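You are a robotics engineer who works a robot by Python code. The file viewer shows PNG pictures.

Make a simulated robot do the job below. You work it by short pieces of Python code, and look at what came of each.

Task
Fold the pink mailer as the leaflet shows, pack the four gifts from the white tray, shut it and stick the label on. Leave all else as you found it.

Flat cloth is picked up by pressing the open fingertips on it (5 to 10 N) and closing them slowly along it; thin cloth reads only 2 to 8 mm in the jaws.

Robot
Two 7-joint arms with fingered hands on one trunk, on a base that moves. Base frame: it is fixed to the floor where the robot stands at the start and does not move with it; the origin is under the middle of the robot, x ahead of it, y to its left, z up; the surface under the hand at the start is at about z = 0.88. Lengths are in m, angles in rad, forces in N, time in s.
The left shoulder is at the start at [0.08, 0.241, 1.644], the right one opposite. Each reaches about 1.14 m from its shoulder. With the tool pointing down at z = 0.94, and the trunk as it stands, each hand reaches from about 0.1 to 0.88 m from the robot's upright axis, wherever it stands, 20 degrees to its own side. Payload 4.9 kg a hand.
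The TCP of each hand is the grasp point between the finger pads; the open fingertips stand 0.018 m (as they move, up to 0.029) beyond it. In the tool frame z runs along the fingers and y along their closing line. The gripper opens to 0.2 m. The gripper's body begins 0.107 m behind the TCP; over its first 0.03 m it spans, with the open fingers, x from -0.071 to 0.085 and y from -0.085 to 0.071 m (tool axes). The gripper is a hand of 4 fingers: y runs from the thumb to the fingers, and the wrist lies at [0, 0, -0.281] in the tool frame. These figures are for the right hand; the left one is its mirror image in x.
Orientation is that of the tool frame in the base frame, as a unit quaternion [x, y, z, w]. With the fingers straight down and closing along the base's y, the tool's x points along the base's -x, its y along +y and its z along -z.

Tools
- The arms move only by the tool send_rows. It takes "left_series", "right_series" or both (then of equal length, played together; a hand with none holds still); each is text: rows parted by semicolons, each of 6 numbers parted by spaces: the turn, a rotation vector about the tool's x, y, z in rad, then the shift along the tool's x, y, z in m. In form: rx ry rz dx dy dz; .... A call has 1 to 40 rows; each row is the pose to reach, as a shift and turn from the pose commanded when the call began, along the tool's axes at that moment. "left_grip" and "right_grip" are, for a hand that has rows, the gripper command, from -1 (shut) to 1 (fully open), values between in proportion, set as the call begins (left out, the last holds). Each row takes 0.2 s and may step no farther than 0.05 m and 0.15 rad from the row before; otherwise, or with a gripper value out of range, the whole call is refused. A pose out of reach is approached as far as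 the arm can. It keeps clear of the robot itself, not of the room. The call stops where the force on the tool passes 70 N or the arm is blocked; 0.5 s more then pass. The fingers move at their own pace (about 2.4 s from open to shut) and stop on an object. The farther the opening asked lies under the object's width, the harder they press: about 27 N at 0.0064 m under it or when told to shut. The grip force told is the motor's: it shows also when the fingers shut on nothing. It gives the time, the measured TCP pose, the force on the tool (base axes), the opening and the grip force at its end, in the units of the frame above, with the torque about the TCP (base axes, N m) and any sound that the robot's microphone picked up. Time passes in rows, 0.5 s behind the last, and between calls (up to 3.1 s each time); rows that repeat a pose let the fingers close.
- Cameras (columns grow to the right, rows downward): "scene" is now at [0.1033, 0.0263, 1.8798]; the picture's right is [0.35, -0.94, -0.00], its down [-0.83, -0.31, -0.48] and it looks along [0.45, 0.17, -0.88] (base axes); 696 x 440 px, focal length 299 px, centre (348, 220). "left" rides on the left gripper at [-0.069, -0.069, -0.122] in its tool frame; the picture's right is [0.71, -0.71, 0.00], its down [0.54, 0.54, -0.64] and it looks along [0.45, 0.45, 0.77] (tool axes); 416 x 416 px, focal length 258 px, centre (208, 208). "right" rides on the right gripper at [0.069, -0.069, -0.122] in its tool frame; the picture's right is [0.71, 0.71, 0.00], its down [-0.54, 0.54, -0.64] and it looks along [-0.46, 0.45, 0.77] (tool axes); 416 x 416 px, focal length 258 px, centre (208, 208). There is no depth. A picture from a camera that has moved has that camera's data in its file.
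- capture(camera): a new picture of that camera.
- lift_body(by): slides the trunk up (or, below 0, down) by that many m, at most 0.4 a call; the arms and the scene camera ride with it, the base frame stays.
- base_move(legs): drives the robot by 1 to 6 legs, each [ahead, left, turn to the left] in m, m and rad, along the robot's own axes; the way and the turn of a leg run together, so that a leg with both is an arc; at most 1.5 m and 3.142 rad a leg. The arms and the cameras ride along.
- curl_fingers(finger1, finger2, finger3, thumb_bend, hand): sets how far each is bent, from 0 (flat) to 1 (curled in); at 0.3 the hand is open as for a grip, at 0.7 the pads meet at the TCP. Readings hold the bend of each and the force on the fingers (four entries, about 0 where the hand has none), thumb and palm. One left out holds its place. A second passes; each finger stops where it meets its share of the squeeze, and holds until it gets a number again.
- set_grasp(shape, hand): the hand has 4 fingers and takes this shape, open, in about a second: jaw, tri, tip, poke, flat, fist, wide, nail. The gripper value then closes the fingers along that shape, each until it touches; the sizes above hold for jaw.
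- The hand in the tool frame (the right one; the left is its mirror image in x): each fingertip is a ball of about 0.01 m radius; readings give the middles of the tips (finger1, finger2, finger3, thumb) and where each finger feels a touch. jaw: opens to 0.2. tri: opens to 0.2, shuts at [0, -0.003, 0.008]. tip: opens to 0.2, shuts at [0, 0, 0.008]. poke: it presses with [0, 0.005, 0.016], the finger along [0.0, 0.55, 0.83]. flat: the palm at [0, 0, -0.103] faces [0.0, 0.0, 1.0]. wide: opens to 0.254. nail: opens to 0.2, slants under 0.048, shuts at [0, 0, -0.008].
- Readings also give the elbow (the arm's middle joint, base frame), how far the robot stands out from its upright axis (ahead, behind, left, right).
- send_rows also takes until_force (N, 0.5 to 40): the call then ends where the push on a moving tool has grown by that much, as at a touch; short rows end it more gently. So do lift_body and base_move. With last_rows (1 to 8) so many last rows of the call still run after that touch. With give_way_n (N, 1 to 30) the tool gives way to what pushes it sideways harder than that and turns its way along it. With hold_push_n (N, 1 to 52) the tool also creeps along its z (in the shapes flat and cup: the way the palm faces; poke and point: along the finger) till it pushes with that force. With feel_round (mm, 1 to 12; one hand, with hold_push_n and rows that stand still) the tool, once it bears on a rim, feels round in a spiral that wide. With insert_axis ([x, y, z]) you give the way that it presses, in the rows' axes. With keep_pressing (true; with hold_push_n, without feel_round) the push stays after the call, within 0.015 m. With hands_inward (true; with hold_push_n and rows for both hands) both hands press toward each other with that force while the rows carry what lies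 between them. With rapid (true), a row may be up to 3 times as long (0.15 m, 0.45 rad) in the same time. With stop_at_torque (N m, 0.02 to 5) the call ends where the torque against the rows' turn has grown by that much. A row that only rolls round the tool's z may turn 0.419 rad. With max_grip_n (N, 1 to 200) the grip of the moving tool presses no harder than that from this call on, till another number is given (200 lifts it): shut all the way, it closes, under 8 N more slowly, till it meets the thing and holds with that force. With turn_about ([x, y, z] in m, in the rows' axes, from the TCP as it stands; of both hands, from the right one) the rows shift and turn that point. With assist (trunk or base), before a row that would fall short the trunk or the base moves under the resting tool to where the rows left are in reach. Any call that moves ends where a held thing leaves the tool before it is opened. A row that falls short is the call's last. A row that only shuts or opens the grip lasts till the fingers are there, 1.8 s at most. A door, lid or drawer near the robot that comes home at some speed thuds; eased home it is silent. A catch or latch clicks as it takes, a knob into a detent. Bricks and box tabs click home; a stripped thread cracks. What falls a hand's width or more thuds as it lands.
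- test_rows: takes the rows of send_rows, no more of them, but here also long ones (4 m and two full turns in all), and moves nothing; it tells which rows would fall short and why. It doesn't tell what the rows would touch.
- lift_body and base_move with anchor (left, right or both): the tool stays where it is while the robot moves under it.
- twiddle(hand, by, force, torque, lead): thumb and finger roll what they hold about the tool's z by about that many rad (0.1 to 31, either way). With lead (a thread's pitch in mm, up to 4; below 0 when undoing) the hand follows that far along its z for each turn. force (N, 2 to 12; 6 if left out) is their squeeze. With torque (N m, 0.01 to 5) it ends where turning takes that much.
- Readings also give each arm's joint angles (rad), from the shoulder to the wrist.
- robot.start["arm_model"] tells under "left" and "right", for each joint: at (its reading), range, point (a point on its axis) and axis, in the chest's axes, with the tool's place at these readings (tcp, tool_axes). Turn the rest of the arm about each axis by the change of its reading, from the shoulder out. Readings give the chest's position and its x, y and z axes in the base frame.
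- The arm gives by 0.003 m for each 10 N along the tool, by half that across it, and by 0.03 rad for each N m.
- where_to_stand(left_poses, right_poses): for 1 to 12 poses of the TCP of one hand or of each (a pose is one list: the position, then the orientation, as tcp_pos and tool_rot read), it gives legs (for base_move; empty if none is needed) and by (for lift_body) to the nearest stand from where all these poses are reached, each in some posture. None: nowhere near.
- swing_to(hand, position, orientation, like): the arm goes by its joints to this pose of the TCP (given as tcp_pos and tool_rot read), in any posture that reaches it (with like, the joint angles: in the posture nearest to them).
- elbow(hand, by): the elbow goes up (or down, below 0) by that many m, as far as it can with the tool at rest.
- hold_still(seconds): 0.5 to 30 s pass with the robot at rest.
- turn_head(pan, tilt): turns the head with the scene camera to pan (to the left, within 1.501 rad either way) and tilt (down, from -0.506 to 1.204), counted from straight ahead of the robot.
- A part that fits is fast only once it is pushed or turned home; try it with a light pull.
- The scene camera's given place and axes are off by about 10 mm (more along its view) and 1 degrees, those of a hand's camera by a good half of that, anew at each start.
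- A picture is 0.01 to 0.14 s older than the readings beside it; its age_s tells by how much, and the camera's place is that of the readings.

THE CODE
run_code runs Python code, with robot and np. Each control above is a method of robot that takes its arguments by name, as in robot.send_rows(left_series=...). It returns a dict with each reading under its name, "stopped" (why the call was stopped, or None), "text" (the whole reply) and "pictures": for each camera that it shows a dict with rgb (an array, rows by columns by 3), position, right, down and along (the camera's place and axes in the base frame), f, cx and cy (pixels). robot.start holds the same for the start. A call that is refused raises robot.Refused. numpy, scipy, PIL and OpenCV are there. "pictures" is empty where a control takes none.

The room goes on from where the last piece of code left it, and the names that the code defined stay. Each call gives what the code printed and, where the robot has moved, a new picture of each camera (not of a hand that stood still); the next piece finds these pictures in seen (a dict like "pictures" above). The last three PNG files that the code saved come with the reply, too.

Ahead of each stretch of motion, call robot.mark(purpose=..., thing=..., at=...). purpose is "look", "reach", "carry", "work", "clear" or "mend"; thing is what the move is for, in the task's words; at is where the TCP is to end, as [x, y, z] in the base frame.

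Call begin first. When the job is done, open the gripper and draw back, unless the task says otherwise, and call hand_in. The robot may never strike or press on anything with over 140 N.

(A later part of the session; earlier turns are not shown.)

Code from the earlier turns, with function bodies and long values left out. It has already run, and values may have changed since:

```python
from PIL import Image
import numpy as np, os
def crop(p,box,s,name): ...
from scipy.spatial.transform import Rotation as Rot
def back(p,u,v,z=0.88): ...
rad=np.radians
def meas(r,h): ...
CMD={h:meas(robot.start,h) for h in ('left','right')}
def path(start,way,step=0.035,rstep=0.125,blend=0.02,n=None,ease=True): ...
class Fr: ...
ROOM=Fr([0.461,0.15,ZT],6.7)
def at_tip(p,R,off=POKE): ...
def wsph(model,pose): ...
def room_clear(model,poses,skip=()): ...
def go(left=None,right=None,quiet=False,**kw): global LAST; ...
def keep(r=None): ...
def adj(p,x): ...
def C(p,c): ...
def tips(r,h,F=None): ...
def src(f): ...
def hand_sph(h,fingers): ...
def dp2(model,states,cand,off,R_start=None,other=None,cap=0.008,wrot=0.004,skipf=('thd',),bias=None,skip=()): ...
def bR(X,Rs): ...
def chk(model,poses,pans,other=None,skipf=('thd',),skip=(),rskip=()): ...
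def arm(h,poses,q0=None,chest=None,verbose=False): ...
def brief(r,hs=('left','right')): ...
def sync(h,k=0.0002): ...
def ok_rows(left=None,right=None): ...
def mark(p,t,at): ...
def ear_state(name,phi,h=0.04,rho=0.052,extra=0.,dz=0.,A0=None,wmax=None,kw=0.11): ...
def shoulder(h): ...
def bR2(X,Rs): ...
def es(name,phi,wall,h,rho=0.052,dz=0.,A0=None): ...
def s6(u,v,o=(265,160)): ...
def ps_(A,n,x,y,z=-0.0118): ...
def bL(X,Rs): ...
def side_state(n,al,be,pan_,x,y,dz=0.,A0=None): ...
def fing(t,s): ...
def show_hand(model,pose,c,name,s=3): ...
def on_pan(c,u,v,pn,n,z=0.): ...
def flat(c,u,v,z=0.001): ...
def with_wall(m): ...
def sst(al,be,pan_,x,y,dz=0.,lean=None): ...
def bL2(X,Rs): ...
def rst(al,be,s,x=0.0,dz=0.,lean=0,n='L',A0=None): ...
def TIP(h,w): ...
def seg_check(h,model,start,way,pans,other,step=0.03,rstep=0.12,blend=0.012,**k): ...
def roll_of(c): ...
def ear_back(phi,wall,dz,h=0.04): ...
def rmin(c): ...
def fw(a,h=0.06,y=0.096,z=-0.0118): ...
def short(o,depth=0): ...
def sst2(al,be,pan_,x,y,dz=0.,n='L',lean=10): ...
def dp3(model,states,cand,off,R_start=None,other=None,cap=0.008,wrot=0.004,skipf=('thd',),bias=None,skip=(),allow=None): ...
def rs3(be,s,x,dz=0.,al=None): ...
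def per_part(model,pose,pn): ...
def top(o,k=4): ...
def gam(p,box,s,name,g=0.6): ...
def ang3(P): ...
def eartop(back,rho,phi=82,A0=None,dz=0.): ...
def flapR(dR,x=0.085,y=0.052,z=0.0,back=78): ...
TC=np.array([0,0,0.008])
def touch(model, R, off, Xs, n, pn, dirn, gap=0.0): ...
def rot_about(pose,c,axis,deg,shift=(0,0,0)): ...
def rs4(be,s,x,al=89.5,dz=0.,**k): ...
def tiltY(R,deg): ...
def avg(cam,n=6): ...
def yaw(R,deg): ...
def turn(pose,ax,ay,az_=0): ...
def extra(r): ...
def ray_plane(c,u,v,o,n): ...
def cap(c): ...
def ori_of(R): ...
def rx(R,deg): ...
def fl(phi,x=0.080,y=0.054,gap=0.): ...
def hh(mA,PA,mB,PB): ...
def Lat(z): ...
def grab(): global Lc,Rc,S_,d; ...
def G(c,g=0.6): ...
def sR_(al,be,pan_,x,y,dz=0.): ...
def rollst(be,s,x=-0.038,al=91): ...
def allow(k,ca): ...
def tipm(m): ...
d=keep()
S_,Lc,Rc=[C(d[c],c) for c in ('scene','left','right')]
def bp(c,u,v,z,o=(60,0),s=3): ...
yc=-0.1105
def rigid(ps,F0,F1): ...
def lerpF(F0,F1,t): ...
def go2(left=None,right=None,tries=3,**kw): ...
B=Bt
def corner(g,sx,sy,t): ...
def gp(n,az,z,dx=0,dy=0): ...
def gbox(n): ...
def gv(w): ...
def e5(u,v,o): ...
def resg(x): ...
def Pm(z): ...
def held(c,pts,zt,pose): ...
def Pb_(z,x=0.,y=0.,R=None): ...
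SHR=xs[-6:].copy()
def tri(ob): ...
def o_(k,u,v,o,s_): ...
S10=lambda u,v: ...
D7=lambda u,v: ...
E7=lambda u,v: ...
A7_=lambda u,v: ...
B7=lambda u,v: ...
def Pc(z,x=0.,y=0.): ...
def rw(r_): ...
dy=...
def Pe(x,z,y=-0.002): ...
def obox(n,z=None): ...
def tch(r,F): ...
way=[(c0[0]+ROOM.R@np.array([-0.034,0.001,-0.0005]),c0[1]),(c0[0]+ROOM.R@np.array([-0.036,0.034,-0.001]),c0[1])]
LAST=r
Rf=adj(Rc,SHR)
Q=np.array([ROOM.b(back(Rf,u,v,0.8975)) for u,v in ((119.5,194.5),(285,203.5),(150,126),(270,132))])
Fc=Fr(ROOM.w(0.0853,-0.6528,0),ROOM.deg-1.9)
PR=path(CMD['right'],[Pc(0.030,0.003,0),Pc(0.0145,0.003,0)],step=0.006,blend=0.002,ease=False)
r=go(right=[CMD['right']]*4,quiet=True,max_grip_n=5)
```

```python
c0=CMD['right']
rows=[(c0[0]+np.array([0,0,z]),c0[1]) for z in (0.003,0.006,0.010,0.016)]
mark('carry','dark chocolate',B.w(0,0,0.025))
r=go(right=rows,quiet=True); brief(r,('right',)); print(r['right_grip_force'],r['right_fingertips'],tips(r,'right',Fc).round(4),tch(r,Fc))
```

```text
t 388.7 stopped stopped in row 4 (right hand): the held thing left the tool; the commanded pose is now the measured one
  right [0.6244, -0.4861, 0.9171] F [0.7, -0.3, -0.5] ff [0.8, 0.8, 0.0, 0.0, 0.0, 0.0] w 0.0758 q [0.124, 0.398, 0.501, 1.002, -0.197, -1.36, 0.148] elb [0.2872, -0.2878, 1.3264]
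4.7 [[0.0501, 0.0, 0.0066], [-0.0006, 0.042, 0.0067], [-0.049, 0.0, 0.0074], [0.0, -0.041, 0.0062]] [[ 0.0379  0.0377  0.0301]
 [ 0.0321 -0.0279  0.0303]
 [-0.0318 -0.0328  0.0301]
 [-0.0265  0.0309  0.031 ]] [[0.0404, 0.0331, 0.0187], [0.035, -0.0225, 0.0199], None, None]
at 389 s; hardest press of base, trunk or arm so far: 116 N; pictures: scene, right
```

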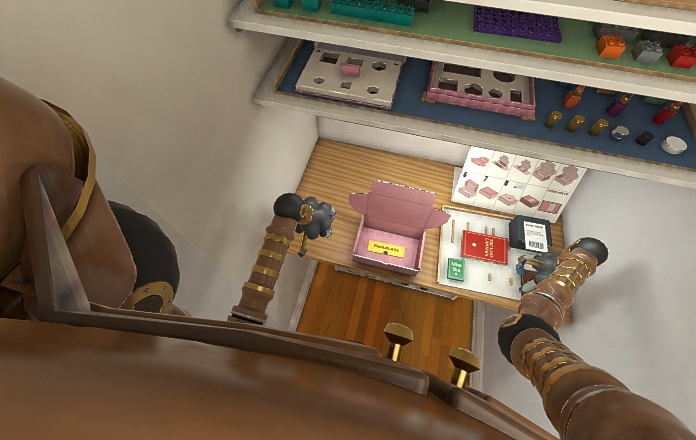

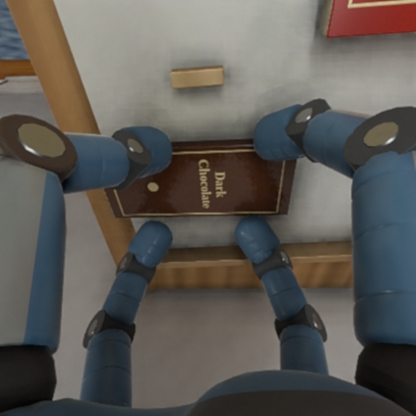

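```python
grab(); Rf=adj(Rc,SHR); sync('right')
gam(d['right'],(20,20,330,290),4,'a.png',0.6)
Q=np.array([ROOM.b(back(Rf,u,v,0.8975)) for u,v in ((116,217.5),(286.5,214.5),(180,145),(245,143))]); print(Q.round(4))
print('tray edge',[ROOM.b(back(Rf,u,v,0.8885)).round(4) for u,v in ((59,0),(76,70),(131,225),(137,245))],'table edge',[ROOM.b(back(Rf,u,v,0.881)).round(4) for u,v in ((12,0),(30,60),(100,228),(120,280))])
```

```text
[[ 0.0229 -0.6802  0.0175]
 [ 0.1455 -0.6801  0.0175]
 [ 0.075  -0.6246  0.0175]
 [ 0.1127 -0.6244  0.0175]]
tray edge [array([ 0.0266, -0.5576,  0.0085]), array([ 0.0241, -0.5857,  0.0085]), array([ 0.0281, -0.6964,  0.0085]), array([ 0.028 , -0.7198,  0.0085])] table edge [array([ 0.001, -0.557,  0.001]), array([-0.0023, -0.5817,  0.001 ]), array([-0.0023, -0.7063,  0.001 ]), array([-0.004 , -0.7806,  0.001 ])]
at 389 s; hardest press of base, trunk or arm so far: 116 N; pictures: a.png
```

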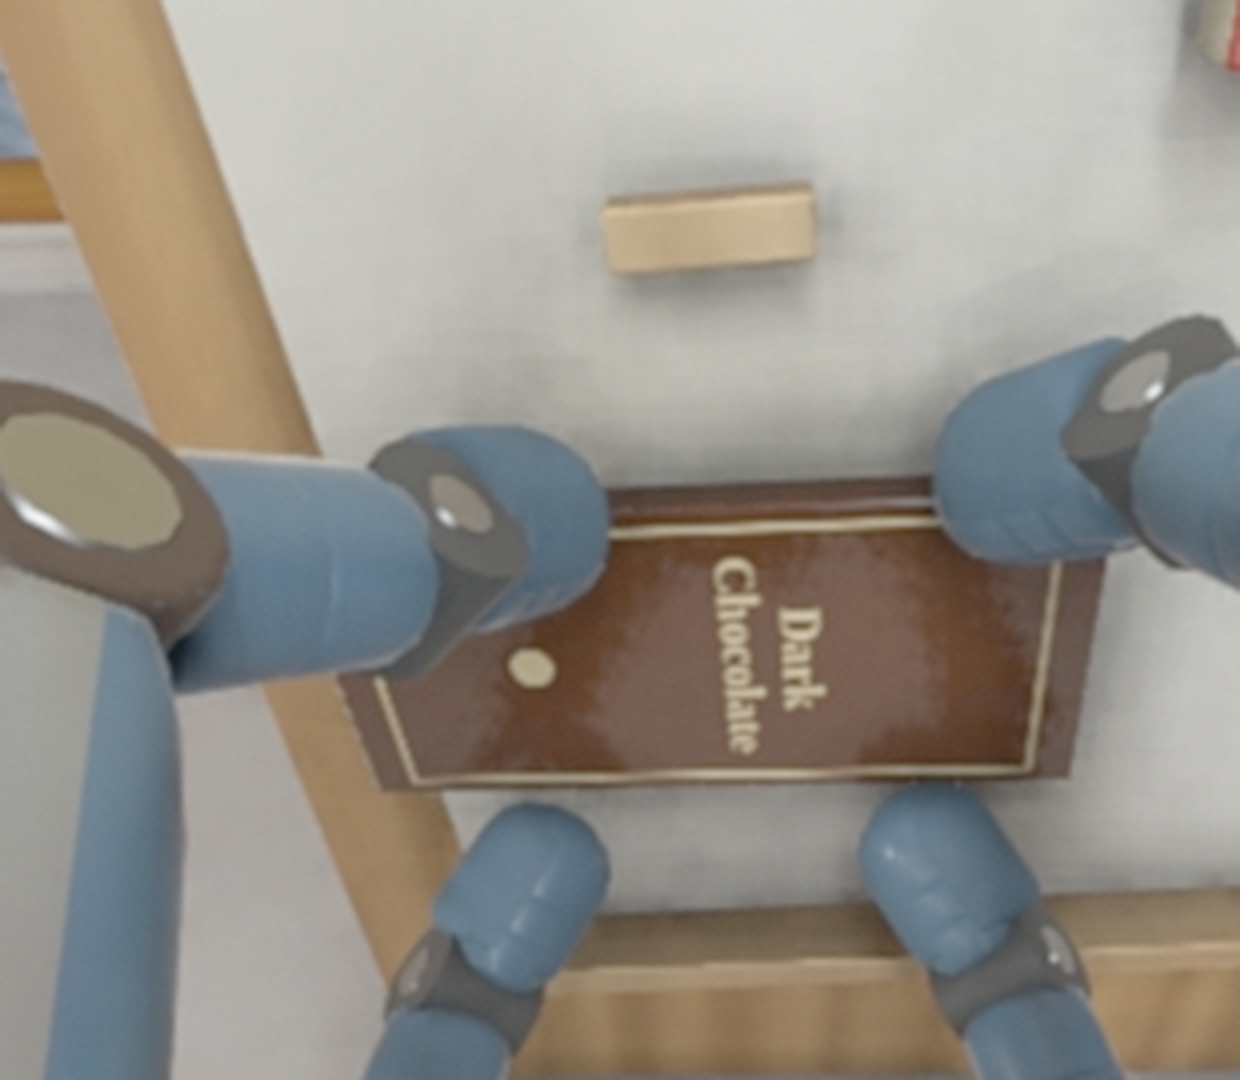

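```python
Fc=Fr(ROOM.w(0.0842,-0.6523,0),ROOM.deg); RG=Fc.o(-90,0,0)
def Pg(xr,z,y=0.,R=None): return at_tip(ROOM.w(xr,-0.6523+y,z),RG if R is None else R,TC)
c0=CMD['right']
PR=path(c0,[(c0[0]+np.array([-0.002,0,0.008]),c0[1]),Pg(0.072,0.036)],blend=0.004)
mG=hand_sph('right',[rw(0.0875),rw(0.044),rw(0.064),rw(0.044)])
print(len(PR),arm('right',PR),room_clear(mG,[Pg(0.072,0.036),Pg(0.072,0.0197)]))
mark('mend','dark chocolate (pull it over the tray edge)',Pg(0.072,0.02)[0])
r=go2(right=PR,right_grip=gv(0.068),max_grip_n=200); brief(r,('right',)); print(r['right_fingertips'])
r=robot.curl_fingers(hand='right',finger1=0.39,finger3=0.484); LAST=r; print(r['right_fingertips'])
r=robot.hold_still(seconds=0.6); LAST=r; print(r['right_fingertips'],r['right_bend']); print(tips(r,'right',ROOM).round(4))
```

```text
8 {'margin': (0.62, 6, 7), 'err': np.float64(0.0), 'wall': np.float64(0.078), 'furn': np.float64(0.151), 'q': array([ 0.03,  0.37,  0.64,  1.08, -0.22, -1.39,  0.86])} {'table': (0.009, 'f1d', 1), 'label': (0.015, 'f1p', 1), 'trayrimR2': (0.009, 'f2d', 1)}
t 392.1 stopped None
  right [0.61, -0.4915, 0.923] F [0.3, 1.2, 0.6] ff [0.1, 0.0, 0.0, 0.0, 0.1, 0.1] w 0.0687 q [0.04, 0.368, 0.63, 1.086, -0.215, -1.388, 0.853] elb [0.2702, -0.2767, 1.3186]
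[[0.0431, -0.0002, 0.0078], [0.0, 0.0436, 0.0077], [-0.0428, 0.0003, 0.0079], [0.0002, -0.0438, 0.0076]]
[[0.0829, -0.0004, 0.008], [0.0, 0.0436, 0.0077], [-0.0648, -0.0003, 0.0081], [0.0002, -0.0438, 0.0076]]
[[0.0865, 0.0008, 0.008], [0.0, 0.0436, 0.0077], [-0.0648, -0.0003, 0.0081], [0.0002, -0.0438, 0.0076]] [0.39, 0.56, 0.48, 0.56]
[[ 0.1597 -0.6548  0.0348]
 [ 0.0734 -0.698   0.0351]
 [ 0.0083 -0.6544  0.0347]
 [ 0.0731 -0.6106  0.0352]]
at 394 s; hardest press of base, trunk or arm so far: 116 N; pictures: scene, right
```

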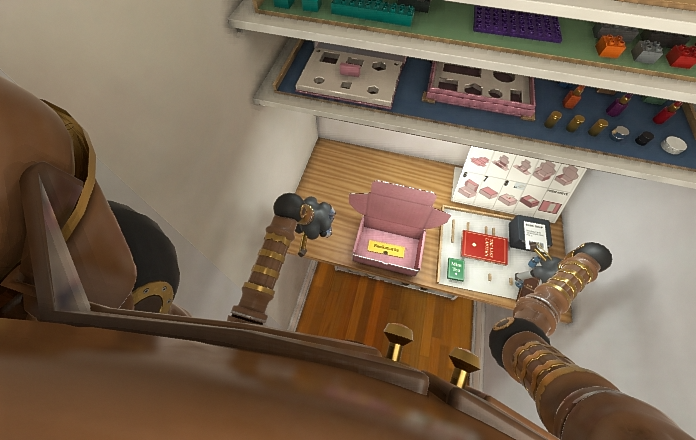

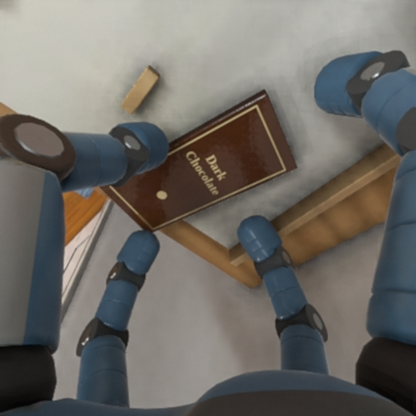

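```python
grab(); Rf=adj(Rc,SHR)
Q=np.array([ROOM.b(back(Rf,u,v,0.8975)) for u,v in ((266.5,94),(297,168),(152,231.5))]); print(Q.round(4))
yc=(Q[0,1]+Q[1,1])/2; xb=Q[:2,0].mean(); print(yc,xb); assert abs(yc+0.6523)<0.004 and abs(xb-0.1455)<0.004
dy=0.5*(yc+0.6523)+0.001
way=[Pg(0.072,0.0212,dy),Pg(0.018,0.0212,dy)]
PR=path(CMD['right'],way,step=0.008,blend=0.002); print(len(PR))
mark('work','dark chocolate (pull it over the tray edge)',PR[-1][0])
r=go(right=PR,quiet=True); brief(r,('right',)); print(tips(r,'right',ROOM).round(4),tch(r,ROOM))
```

```text
[[ 0.1343 -0.64    0.0175]
 [ 0.1207 -0.6918  0.0175]
 [ 0.0056 -0.6606  0.0175]]
-0.6659340904223179 0.12746153350528475
Traceback (most recent call last):
  File "code313", line 3, in <module>
    yc=(Q[0,1]+Q[1,1])/2; xb=Q[:2,0].mean(); print(yc,xb); assert abs(yc+0.6523)<0.004 and abs(xb-0.1455)<0.004
                                                                  ^^^^^^^^^^^^^^^^^^^^^^^^^^^^^^^^^^^^^^^^^^^^^
AssertionError
at 394 s; hardest press of base, trunk or arm so far: 116 N; pictures: none, as the robot has not moved
```

```python
import time
d=keep(); 
S_=C(d['scene'],'scene'); Rc=C(d['right'],'right'); Lc=C(d['left'],'left')
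Image.fromarray(d['right']['rgb']).resize((1040,1040),Image.LANCZOS).save('r.png')
crop(d['scene'],(400,160,600,330),6,'s.png')
Image.fromarray(d['scene']['rgb']).resize((1392,880),Image.LANCZOS).save('s0.png')
print(tips(LAST,'right',ROOM).round(4)); brief(LAST); print({k:v for k,v in LAST.items() if 'right' in k and k not in('text',)})
print(ROOM.b(CMD['right'][0]), ori_of(ROOM,CMD['right'][1]) if False else '')
print(RG, TC)
```

```text
[[ 0.1597 -0.6548  0.0348]
 [ 0.0734 -0.698   0.0351]
 [ 0.0083 -0.6544  0.0347]
 [ 0.0731 -0.6106  0.0352]]
t 393.8 stopped None
  left [0.5223, 0.2693, 1.0383] F [1.1, -0.9, 0.2] ff [0.1, 0.0, 0.1, 0.0, 0.1, 0.0] w 0.0018 q [-0.101, -0.291, 0.211, 1.981, 0.213, -1.288, -0.754] elb [-0.0081, 0.2581, 1.2816]
  right [0.61, -0.4914, 0.9228] F [0.0, -0.3, 0.2] ff [0.1, 0.0, 0.0, 0.1, 0.1, 0.0] w 0.0821 q [0.04, 0.368, 0.63, 1.086, -0.215, -1.388, 0.852] elb [0.2702, -0.2767, 1.3186]
{'right_tcp_pos': [0.61, -0.4914, 0.9228], 'right_tool_rot': [0.998, 0.061, 0.0, 0.0], 'right_force': [0.0, -0.3, 0.2], 'right_mean force': [0.1, -0.14, 0.08], 'right_moment': [-0.03, -0.02, 0.03], 'right_grip_width': 0.0821, 'right_grip_force': 0.0, 'right_shape': 'fingers', 'right_bend': [0.39, 0.56, 0.48, 0.56], 'right_finger forces': [0.1, 0.0, 0.0, 0.1, 0.1, 0.0], 'right_fingertips': [[0.0865, 0.0008, 0.008], [0.0, 0.0436, 0.0077], [-0.0648, -0.0003, 0.0081], [0.0002, -0.0438, 0.0076]], 'right_joint angles': [0.04, 0.368, 0.63, 1.086, -0.215, -1.388, 0.852], 'right_elbow': [0.2702, -0.2767, 1.3186]}
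[ 0.072  -0.6523  0.044 ] 
[[ 0.99317065  0.11667074  0.        ]
 [ 0.11667074 -0.99317065  0.        ]
 [ 0.          0.         -1.        ]] [0.    0.    0.008]
at 394 s; hardest press of base, trunk or arm so far: 116 N; pictures: r.png, s.png, s0.png
```

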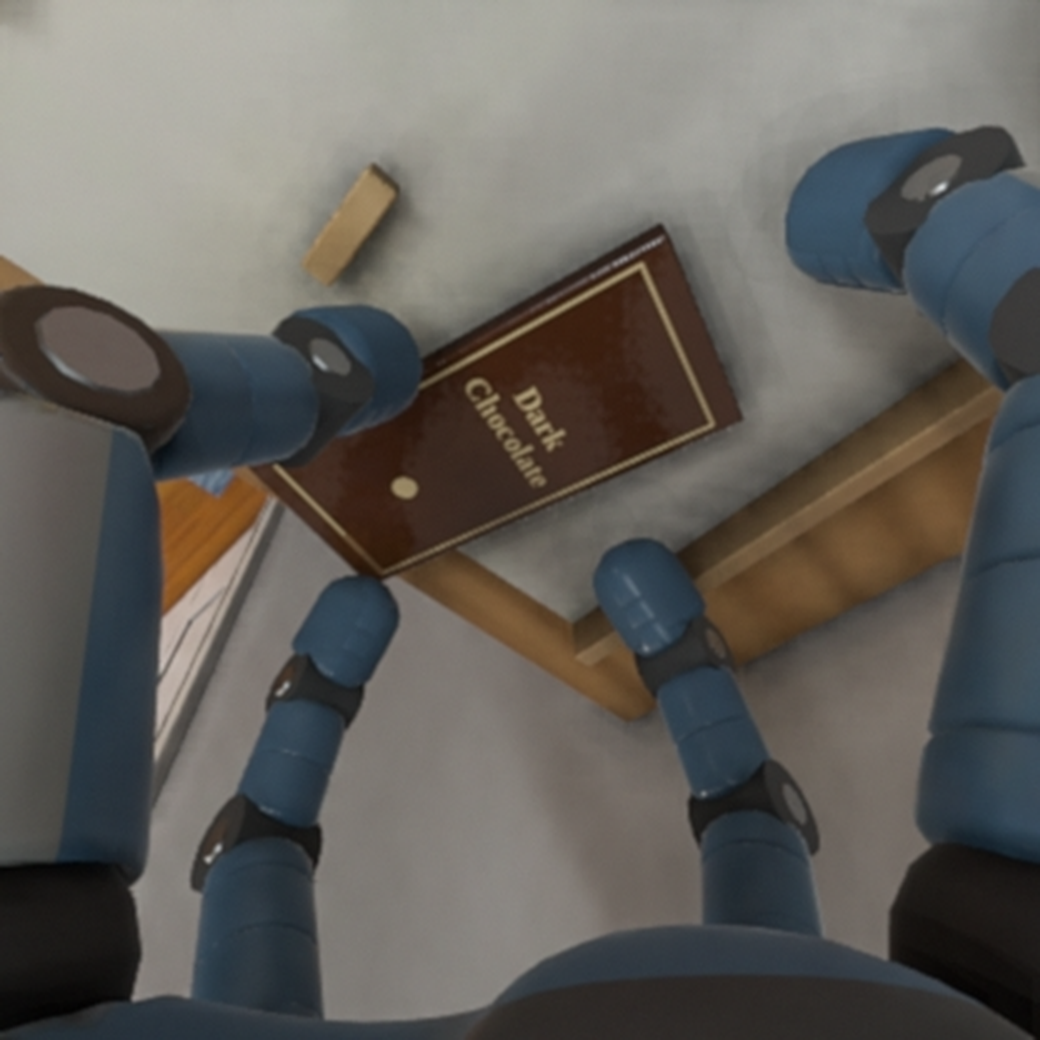

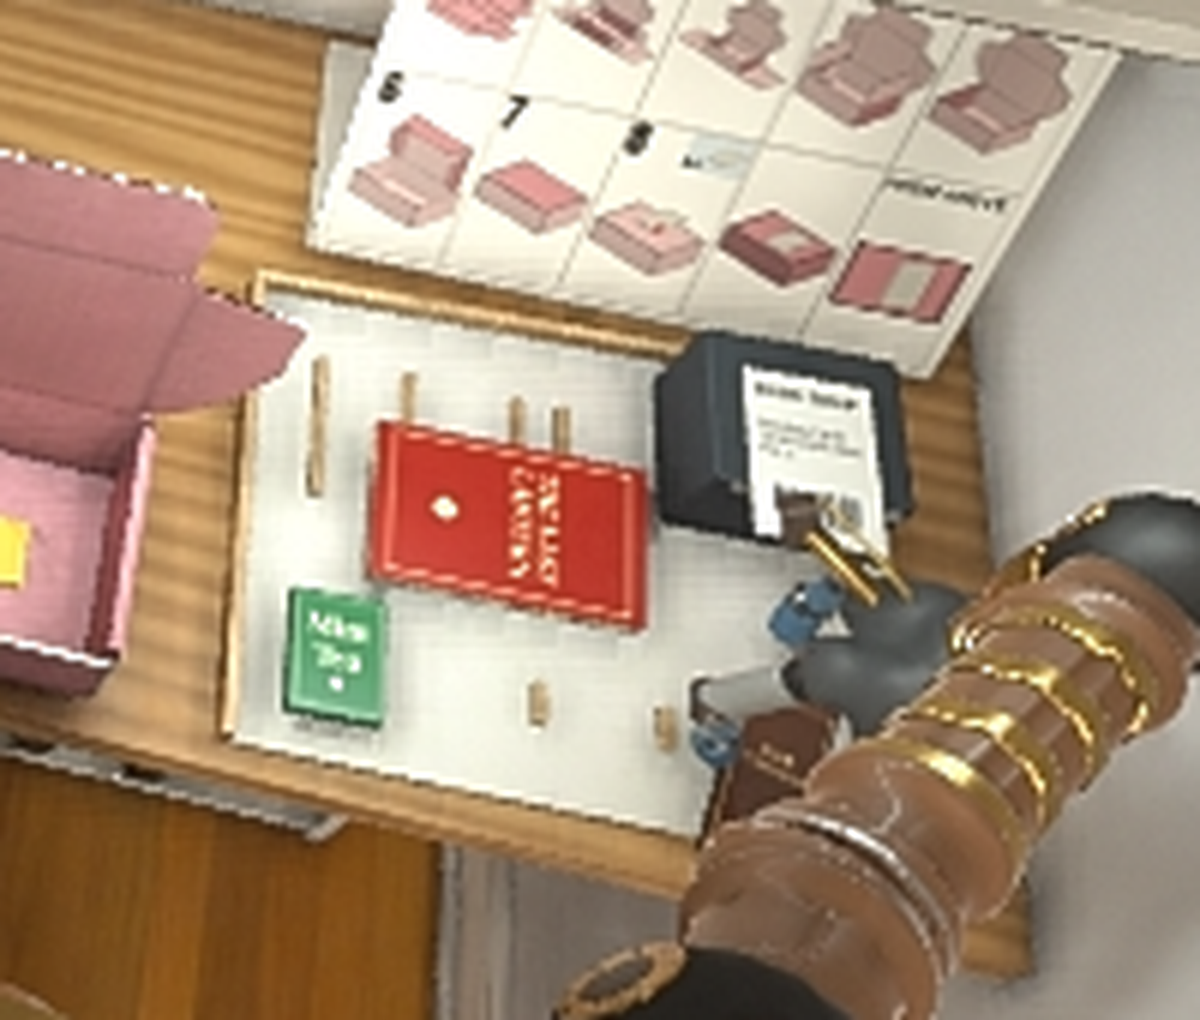

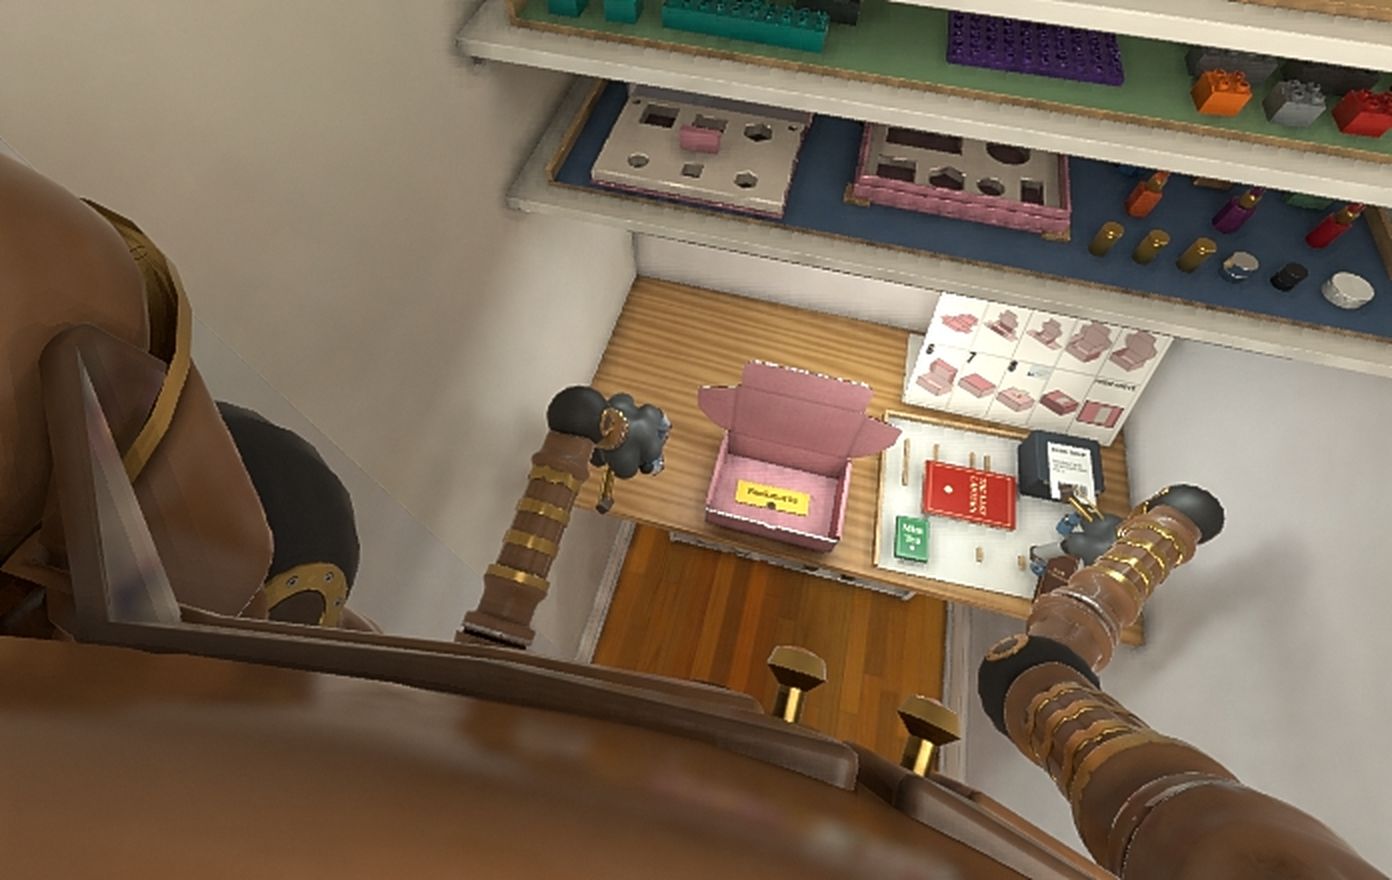

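```python
Ra=adj(Rc,SHR)
g=gam(d['right']['rgb']) if False else None
im=Image.fromarray((255*(d['right']['rgb']/255.)**0.6).astype('uint8')).crop((80,70,320,250)).resize((1440,1080),Image.LANCZOS); im.save('r.png')
for nm,(u,v) in dict(bl=(665,234),br=(742,418),fr=(384,580),fl=(258,468)).items():
    print(nm,ROOM.b(back(Ra,u/2.5,v/2.5,0.88+0.0175)).round(4))
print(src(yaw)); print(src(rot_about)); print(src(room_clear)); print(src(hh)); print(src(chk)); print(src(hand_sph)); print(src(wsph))
```

```text
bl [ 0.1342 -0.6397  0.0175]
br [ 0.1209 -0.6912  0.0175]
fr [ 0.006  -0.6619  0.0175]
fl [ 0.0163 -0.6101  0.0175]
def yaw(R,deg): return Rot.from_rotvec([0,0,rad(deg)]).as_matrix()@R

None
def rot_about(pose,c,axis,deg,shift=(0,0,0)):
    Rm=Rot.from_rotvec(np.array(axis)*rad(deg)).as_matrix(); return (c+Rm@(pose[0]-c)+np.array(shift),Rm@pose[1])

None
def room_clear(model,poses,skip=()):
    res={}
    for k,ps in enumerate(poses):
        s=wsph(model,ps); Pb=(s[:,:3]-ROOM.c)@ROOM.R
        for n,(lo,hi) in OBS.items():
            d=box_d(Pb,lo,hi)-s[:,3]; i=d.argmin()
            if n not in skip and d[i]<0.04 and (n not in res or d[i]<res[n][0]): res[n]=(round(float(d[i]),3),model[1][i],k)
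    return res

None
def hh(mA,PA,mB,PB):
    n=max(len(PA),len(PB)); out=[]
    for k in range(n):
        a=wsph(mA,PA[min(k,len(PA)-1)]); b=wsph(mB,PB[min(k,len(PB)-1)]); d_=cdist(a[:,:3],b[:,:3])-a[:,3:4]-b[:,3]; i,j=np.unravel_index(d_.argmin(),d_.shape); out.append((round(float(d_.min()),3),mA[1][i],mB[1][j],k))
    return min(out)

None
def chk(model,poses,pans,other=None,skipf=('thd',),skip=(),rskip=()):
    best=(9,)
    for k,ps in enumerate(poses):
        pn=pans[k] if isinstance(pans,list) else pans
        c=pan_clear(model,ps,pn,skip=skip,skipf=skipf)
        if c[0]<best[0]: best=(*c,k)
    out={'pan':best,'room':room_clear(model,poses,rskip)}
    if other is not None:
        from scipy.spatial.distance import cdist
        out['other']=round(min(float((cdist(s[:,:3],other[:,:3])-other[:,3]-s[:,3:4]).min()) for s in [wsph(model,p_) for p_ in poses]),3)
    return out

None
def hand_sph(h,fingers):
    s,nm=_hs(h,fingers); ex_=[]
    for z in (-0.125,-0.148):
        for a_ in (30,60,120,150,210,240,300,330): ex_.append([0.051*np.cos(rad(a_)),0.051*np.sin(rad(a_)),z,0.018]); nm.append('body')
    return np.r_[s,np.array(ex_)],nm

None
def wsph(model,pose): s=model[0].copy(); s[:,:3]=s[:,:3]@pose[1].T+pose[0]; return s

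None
at 394 s; hardest press of base, trunk or arm so far: 116 N; pictures: r.png
```

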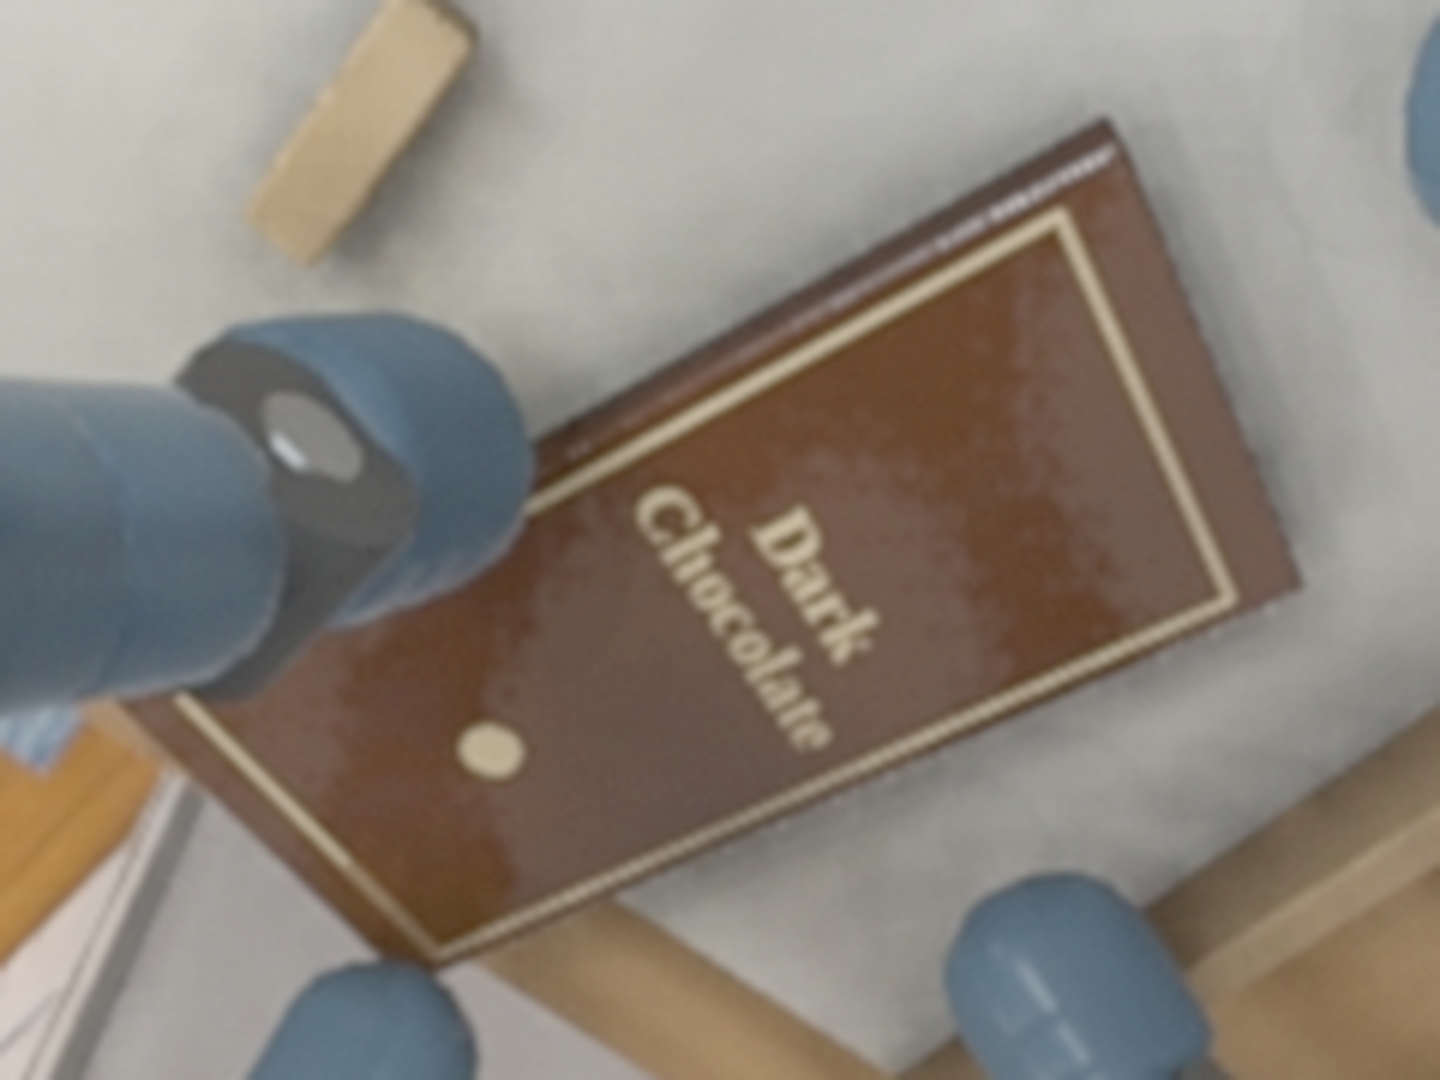

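```python
def Pc(xr,yr,z,yw,pitch=0.):
    # cage pose: tip-plane centre at ROOM(xr,yr,z); pitch>0 raises finger1 (back)
    R=RG
    if pitch: R=Rot.from_rotvec(-ROOM.R[:,1]*rad(pitch)).as_matrix()@R
    R=yaw(R,yw)
    return at_tip(ROOM.w(xr,yr,z),R,TC)
off=ROOM.b(meas(LAST,'right')[0])-ROOM.b(CMD['right'][0]); print('track off',off.round(4), Rot.from_matrix(meas(LAST,'right')[1]@CMD['right'][1].T).as_rotvec().round(4))
hx,hy=0.0596-0.0005,-0.6481+0.001
P=path(CMD['right'],[Pc(hx,hy,0.035,-14.3),Pc(hx,hy,0.0222,-14.3)],step=0.012,rstep=0.1,blend=0.003)
print(len(P),arm('right',P))
for p in P: print(ROOM.b(p[0]+p[1]@TC).round(4))
mark('mend','chocolate',P[-1][0])
r=go(right=P,quiet=True,until_force=4); brief(r,('right',)); print(tips(r,'right',ROOM).round(4))
```

```text
track off [ 0.0011 -0.0021 -0.0012] [-0.     -0.      0.0052]
5 {'margin': (0.61, 6, 2), 'err': np.float64(0.0), 'wall': np.float64(0.078), 'furn': np.float64(0.161), 'q': array([ 0.  ,  0.35,  0.68,  1.08, -0.22, -1.36,  1.1 ])}
[ 0.0697 -0.6514  0.0358]
[ 0.0652 -0.6496  0.0355]
[ 0.0607 -0.6477  0.0351]
[ 0.0591 -0.6471  0.0275]
[ 0.0591 -0.6471  0.0222]
t 395.3 stopped None
  right [0.5957, -0.4869, 0.9085] F [0.4, 0.4, -0.2] ff [0.0, 0.0, 0.0, 0.1, 0.0, 0.1] w 0.0821 q [0.009, 0.349, 0.674, 1.086, -0.218, -1.367, 1.091] elb [0.2651, -0.2673, 1.3165]
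[[ 0.1431 -0.6702  0.0203]
 [ 0.0488 -0.6905  0.0207]
 [-0.0033 -0.6321  0.0205]
 [ 0.0704 -0.6058  0.021 ]]
at 395 s; hardest press of base, trunk or arm so far: 116 N; pictures: scene, right
```

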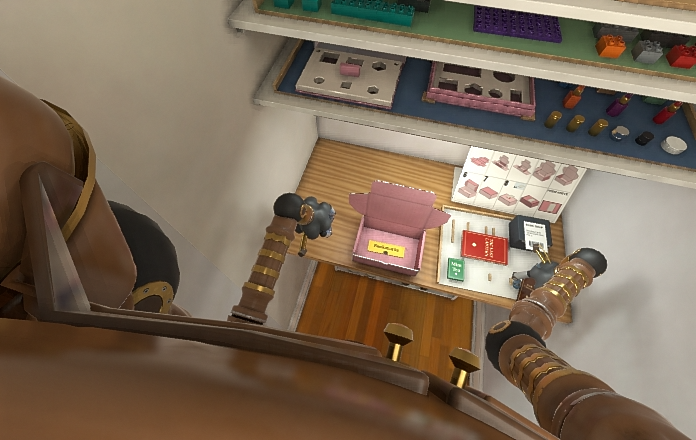

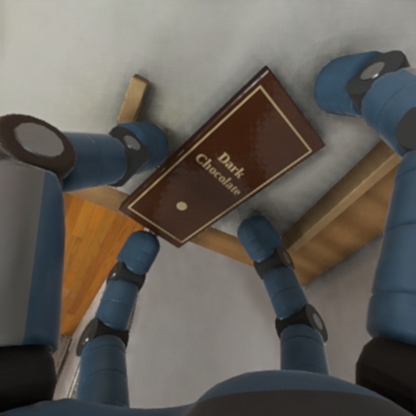

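```python
grab()
way=[Pc(0.0535,-0.6457,0.0222,-14.3),Pc(0.036,-0.6435,0.0222,-6.),Pc(0.0195,-0.6435,0.0222,1.0)]
P=path(CMD['right'],way,step=0.006,rstep=0.05,blend=0.004)
print(len(P),arm('right',P))
mark('work','chocolate',P[-1][0])
r=go(right=P,quiet=True,until_force=5); brief(r,('right',)); print(tips(r,'right',ROOM).round(4), r.get('right_touch'))
```

```text
8 {'margin': (0.6, 6, 7), 'err': np.float64(0.0), 'wall': np.float64(0.083), 'furn': np.float64(0.179), 'q': array([-0.01,  0.24,  0.64,  1.21, -0.15, -1.41,  0.84])}
t 397.6 stopped None
  right [0.5563, -0.4874, 0.91] F [0.0, -0.6, 0.9] ff [0.4, 0.0, 0.1, 0.1, 0.1, 0.0] w 0.0833 q [-0.002, 0.241, 0.639, 1.216, -0.145, -1.41, 0.838] elb [0.2203, -0.2677, 1.2968]
[[ 0.1085 -0.6429  0.0214]
 [ 0.021  -0.6878  0.0224]
 [-0.0445 -0.645   0.022 ]
 [ 0.0197 -0.6004  0.0223]] [[0.0813, -0.0016, 0.0132], None, None, None]
at 398 s; hardest press of base, trunk or arm so far: 116 N; pictures: scene, right
```

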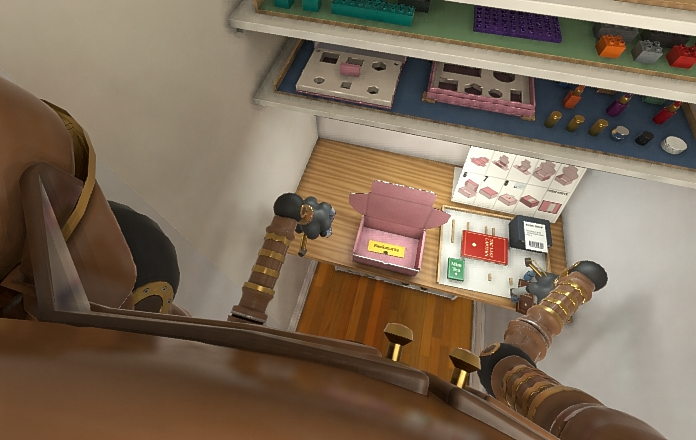

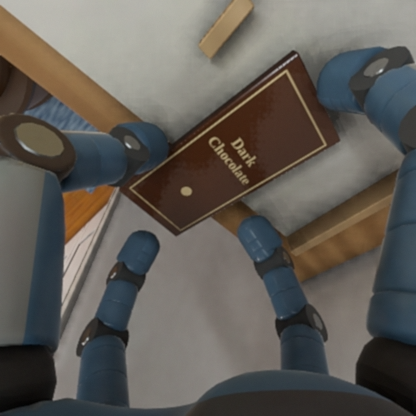

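```python
grab(); Ra=adj(Rc,SHR)
im=Image.fromarray((255*(d['right']['rgb']/255.)**0.6).astype('uint8')).crop((90,30,360,280)).resize((1350,1250),Image.LANCZOS); im.save('r.png')
print(tch(LAST,ROOM))
```

```text
[[0.1015, -0.6412, 0.0166], None, None, None]
at 398 s; hardest press of base, trunk or arm so far: 116 N; pictures: r.png
```

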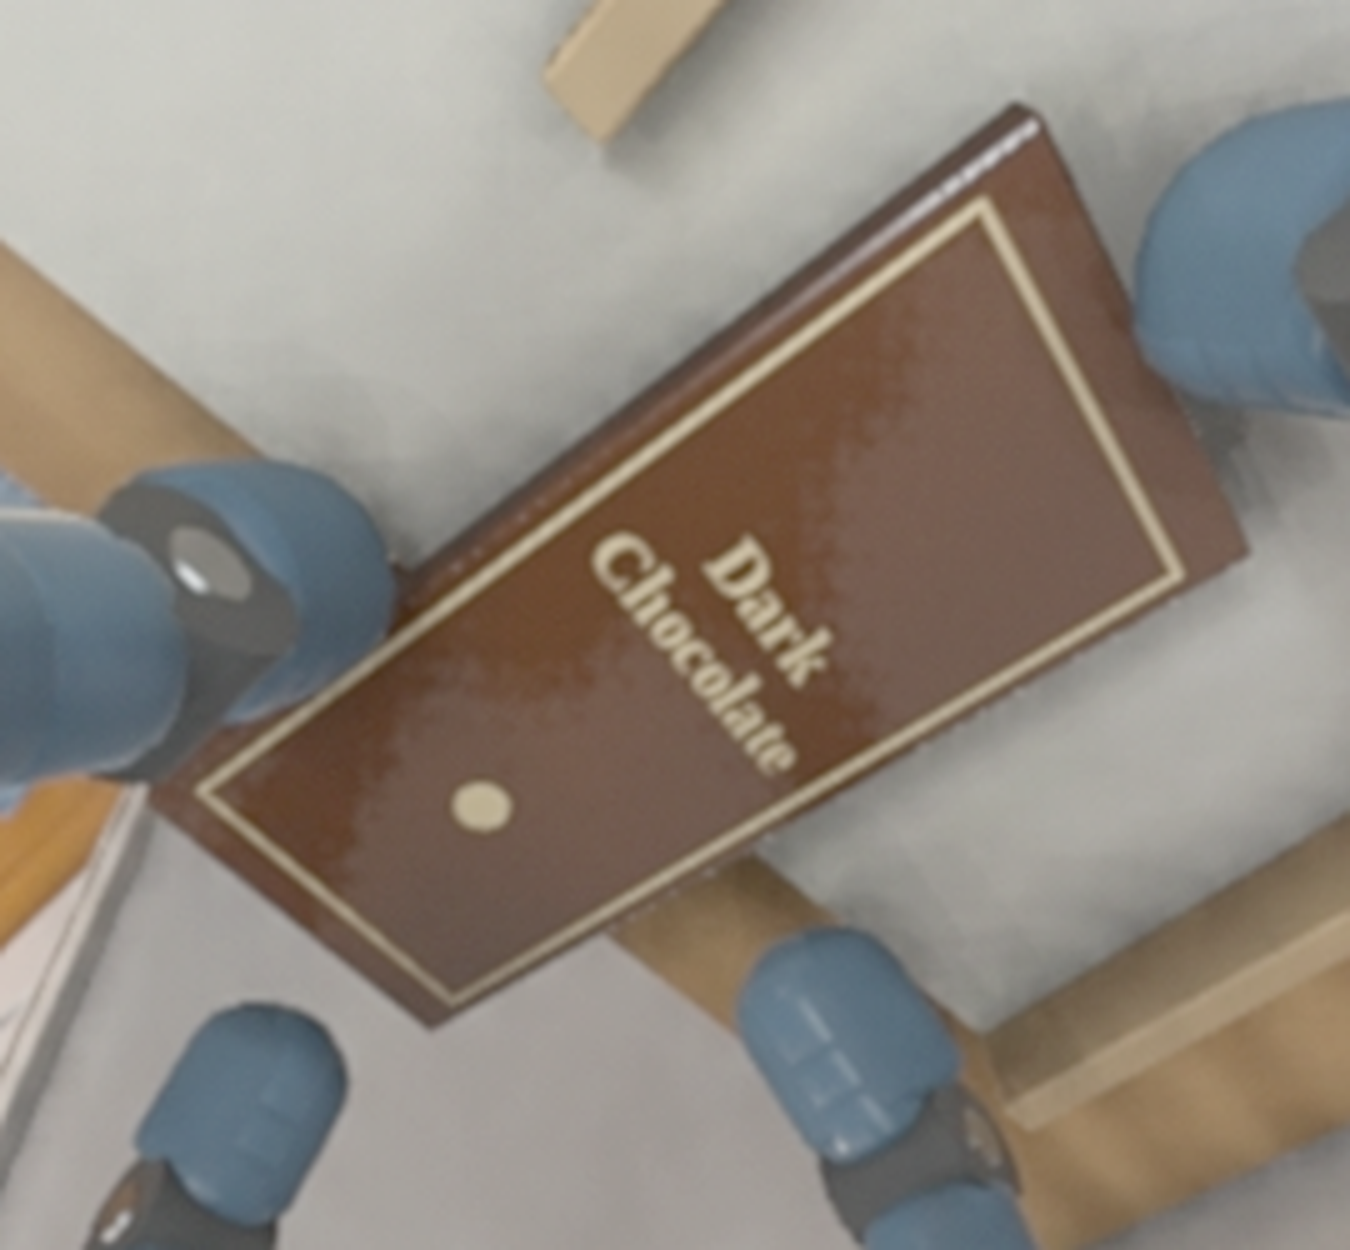

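```python
def bk(u,v,z,x0=90,y0=30,s=5): return ROOM.b(back(Ra,x0+u/s,y0+v/s,0.88+z)).round(4)
K={nm:bk(u,v,0.0175) for nm,(u,v) in dict(bl=(1042,116),br=(1250,551),fr=(432,1030),fl=(146,797)).items()}
print(K); c=np.mean(list(K.values()),0); ax=(K['bl']+K['br']-K['fl']-K['fr'])/2; print(c,np.linalg.norm(ax),np.degrees(np.arctan2(ax[1],ax[0])), np.linalg.norm(K['bl']-K['br']),np.linalg.norm(K['fl']-K['fr']))
print('tray edge',[bk(u,v,0.0085) for u,v in [(2,238),(265,455),(757,853),(985,1035)]])
print('table edge',[bk(u,v,0.001) for u,v in [(5,480),(605,935),(735,1030)]])
print('bottom left edge',[bk(u,v,0.0085) for u,v in [(1018,101),(420,566)]])
```

```text
{'bl': array([ 0.1022, -0.6201,  0.0175]), 'br': array([ 0.0964, -0.6723,  0.0175]), 'fr': array([-0.0253, -0.6601,  0.0175]), 'fl': array([-0.0197, -0.6068,  0.0175])}
[ 0.0384   -0.639825  0.0175  ] 0.12246551555437962 -5.975946465355009 0.05252123380119704 0.05359337645642418
tray edge [array([ 0.0218, -0.5594,  0.0085]), array([ 0.0229, -0.5914,  0.0085]), array([ 0.0266, -0.6737,  0.0085]), array([ 0.0293, -0.727 ,  0.0085])]
table edge [array([-0.0055, -0.5724,  0.001 ]), array([-0.004 , -0.6749,  0.001 ]), array([-0.003 , -0.7052,  0.001 ])]
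bottom left edge [array([ 0.1021, -0.6203,  0.0085]), array([ 0.0253, -0.6123,  0.0085])]
at 398 s; hardest press of base, trunk or arm so far: 116 N; pictures: none, as the robot has not moved
```

```python
way=[Pc(0.0132,-0.6390,0.0212,1.0,0.5),Pc(0.0130,-0.6380,0.0143,0.0,4.2)]
P=path(CMD['right'],way,step=0.003,rstep=0.03,blend=0.001,ease=False)
print(len(P),arm('right',P))
T0=np.array(LAST['right_fingertips'])
for p in P: print(((T0@p[1].T+p[0]-ROOM.c)@ROOM.R).round(4).tolist())
mark('reach','chocolate',P[-1][0])
r=go(right=P,quiet=True,until_force=3); brief(r,('right',)); print(tips(r,'right',ROOM).round(4), tch(r,ROOM) if 'right_touch' in r else None)
```

```text
5 {'margin': (0.6, 6, 1), 'err': np.float64(0.0), 'wall': np.float64(0.088), 'furn': np.float64(0.203), 'q': array([-0.03,  0.18,  0.65,  1.26, -0.06, -1.35,  0.85])}
[[0.1053, -0.6405, 0.0217], [0.0179, -0.6854, 0.0221], [-0.0477, -0.6426, 0.0215], [0.0165, -0.598, 0.0222]]
[[0.1029, -0.6388, 0.0216], [0.0155, -0.6837, 0.0217], [-0.0501, -0.6409, 0.0209], [0.0142, -0.5963, 0.0218]]
[[0.1014, -0.6377, 0.0214], [0.0138, -0.6824, 0.0204], [-0.0516, -0.6395, 0.0188], [0.0127, -0.595, 0.0205]]
[[0.1012, -0.638, 0.0209], [0.0134, -0.682, 0.0175], [-0.0516, -0.6386, 0.0141], [0.0129, -0.5946, 0.0176]]
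[[0.101, -0.6382, 0.0204], [0.013, -0.6816, 0.0146], [-0.0516, -0.6377, 0.0095], [0.0132, -0.5942, 0.0147]]
t 398.9 stopped None
  right [0.5475, -0.4839, 0.901] F [0.5, 0.7, -1.6] ff [0.1, 0.1, 0.0, 0.0, 0.0, 0.1] w 0.0832 q [-0.026, 0.171, 0.648, 1.272, -0.056, -1.349, 0.85] elb [0.1881, -0.2641, 1.2884]
[[ 0.1003 -0.6402  0.0198]
 [ 0.0123 -0.6833  0.0134]
 [-0.052  -0.6391  0.008 ]
 [ 0.0129 -0.5959  0.0133]] None
at 399 s; hardest press of base, trunk or arm so far: 116 N; pictures: scene, right
```

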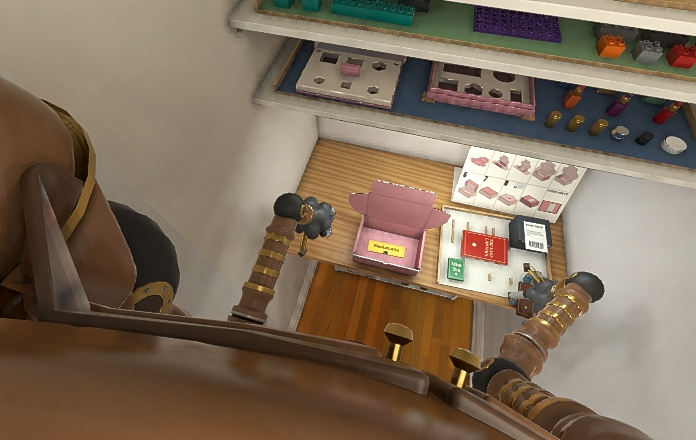

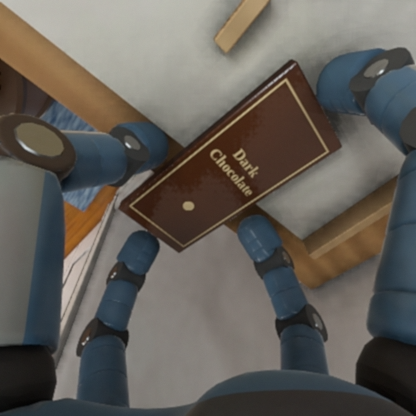

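```python
grab(); Ra=adj(Rc,SHR)
K={nm:ROOM.b(back(Ra,u,v,0.88+0.0175)).round(4) for nm,(u,v) in dict(bl=(297,62),br=(342.5,147),fr=(179.5,253.5),fl=(119,207.5)).items()}
c=np.mean(list(K.values()),0); ax=(K['bl']+K['br']-K['fl']-K['fr'])/2; print(K,c,np.linalg.norm(ax),np.degrees(np.arctan2(ax[1],ax[0])))
assert abs(np.linalg.norm(ax)-0.1226)<0.005 and abs(c[1]+0.639)<0.006
r=robot.curl_fingers(finger2=0.65,thumb_bend=0.65,hand='right'); LAST=r
brief(r,('right',)); print(r['right_bend'],r['right_grip_force'],tips(r,'right',ROOM).round(4), tch(r,ROOM) if 'right_touch' in r else None)
```

```text
{'bl': array([ 0.0929, -0.6198,  0.0175]), 'br': array([ 0.0876, -0.6728,  0.0175]), 'fr': array([-0.0341, -0.6609,  0.0175]), 'fl': array([-0.0279, -0.6071,  0.0175])} [ 0.029625 -0.64015   0.0175  ] 0.12187227945681495 -5.792457561010768
t 400.2 stopped None
  right [0.5483, -0.4807, 0.9054] F [-1.2, 4.0, 11.3] ff [0.1, 24.4, 0.1, 0.1, 17.6, 0.0] w 0.0749 q [-0.035, 0.168, 0.644, 1.286, -0.059, -1.353, 0.86] elb [0.1875, -0.2605, 1.2886]
[0.39, 0.53, 0.48, 0.66] 21.0 [[ 0.1005 -0.6373  0.0248]
 [ 0.0139 -0.6846  0.0114]
 [-0.0509 -0.6364  0.0123]
 [ 0.0136 -0.6172  0.0171]] [None, [0.0133, -0.6805, 0.0075], None, [0.014, -0.6228, 0.016]]
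at 400 s; hardest press of base, trunk or arm so far: 116 N; pictures: scene, right
```

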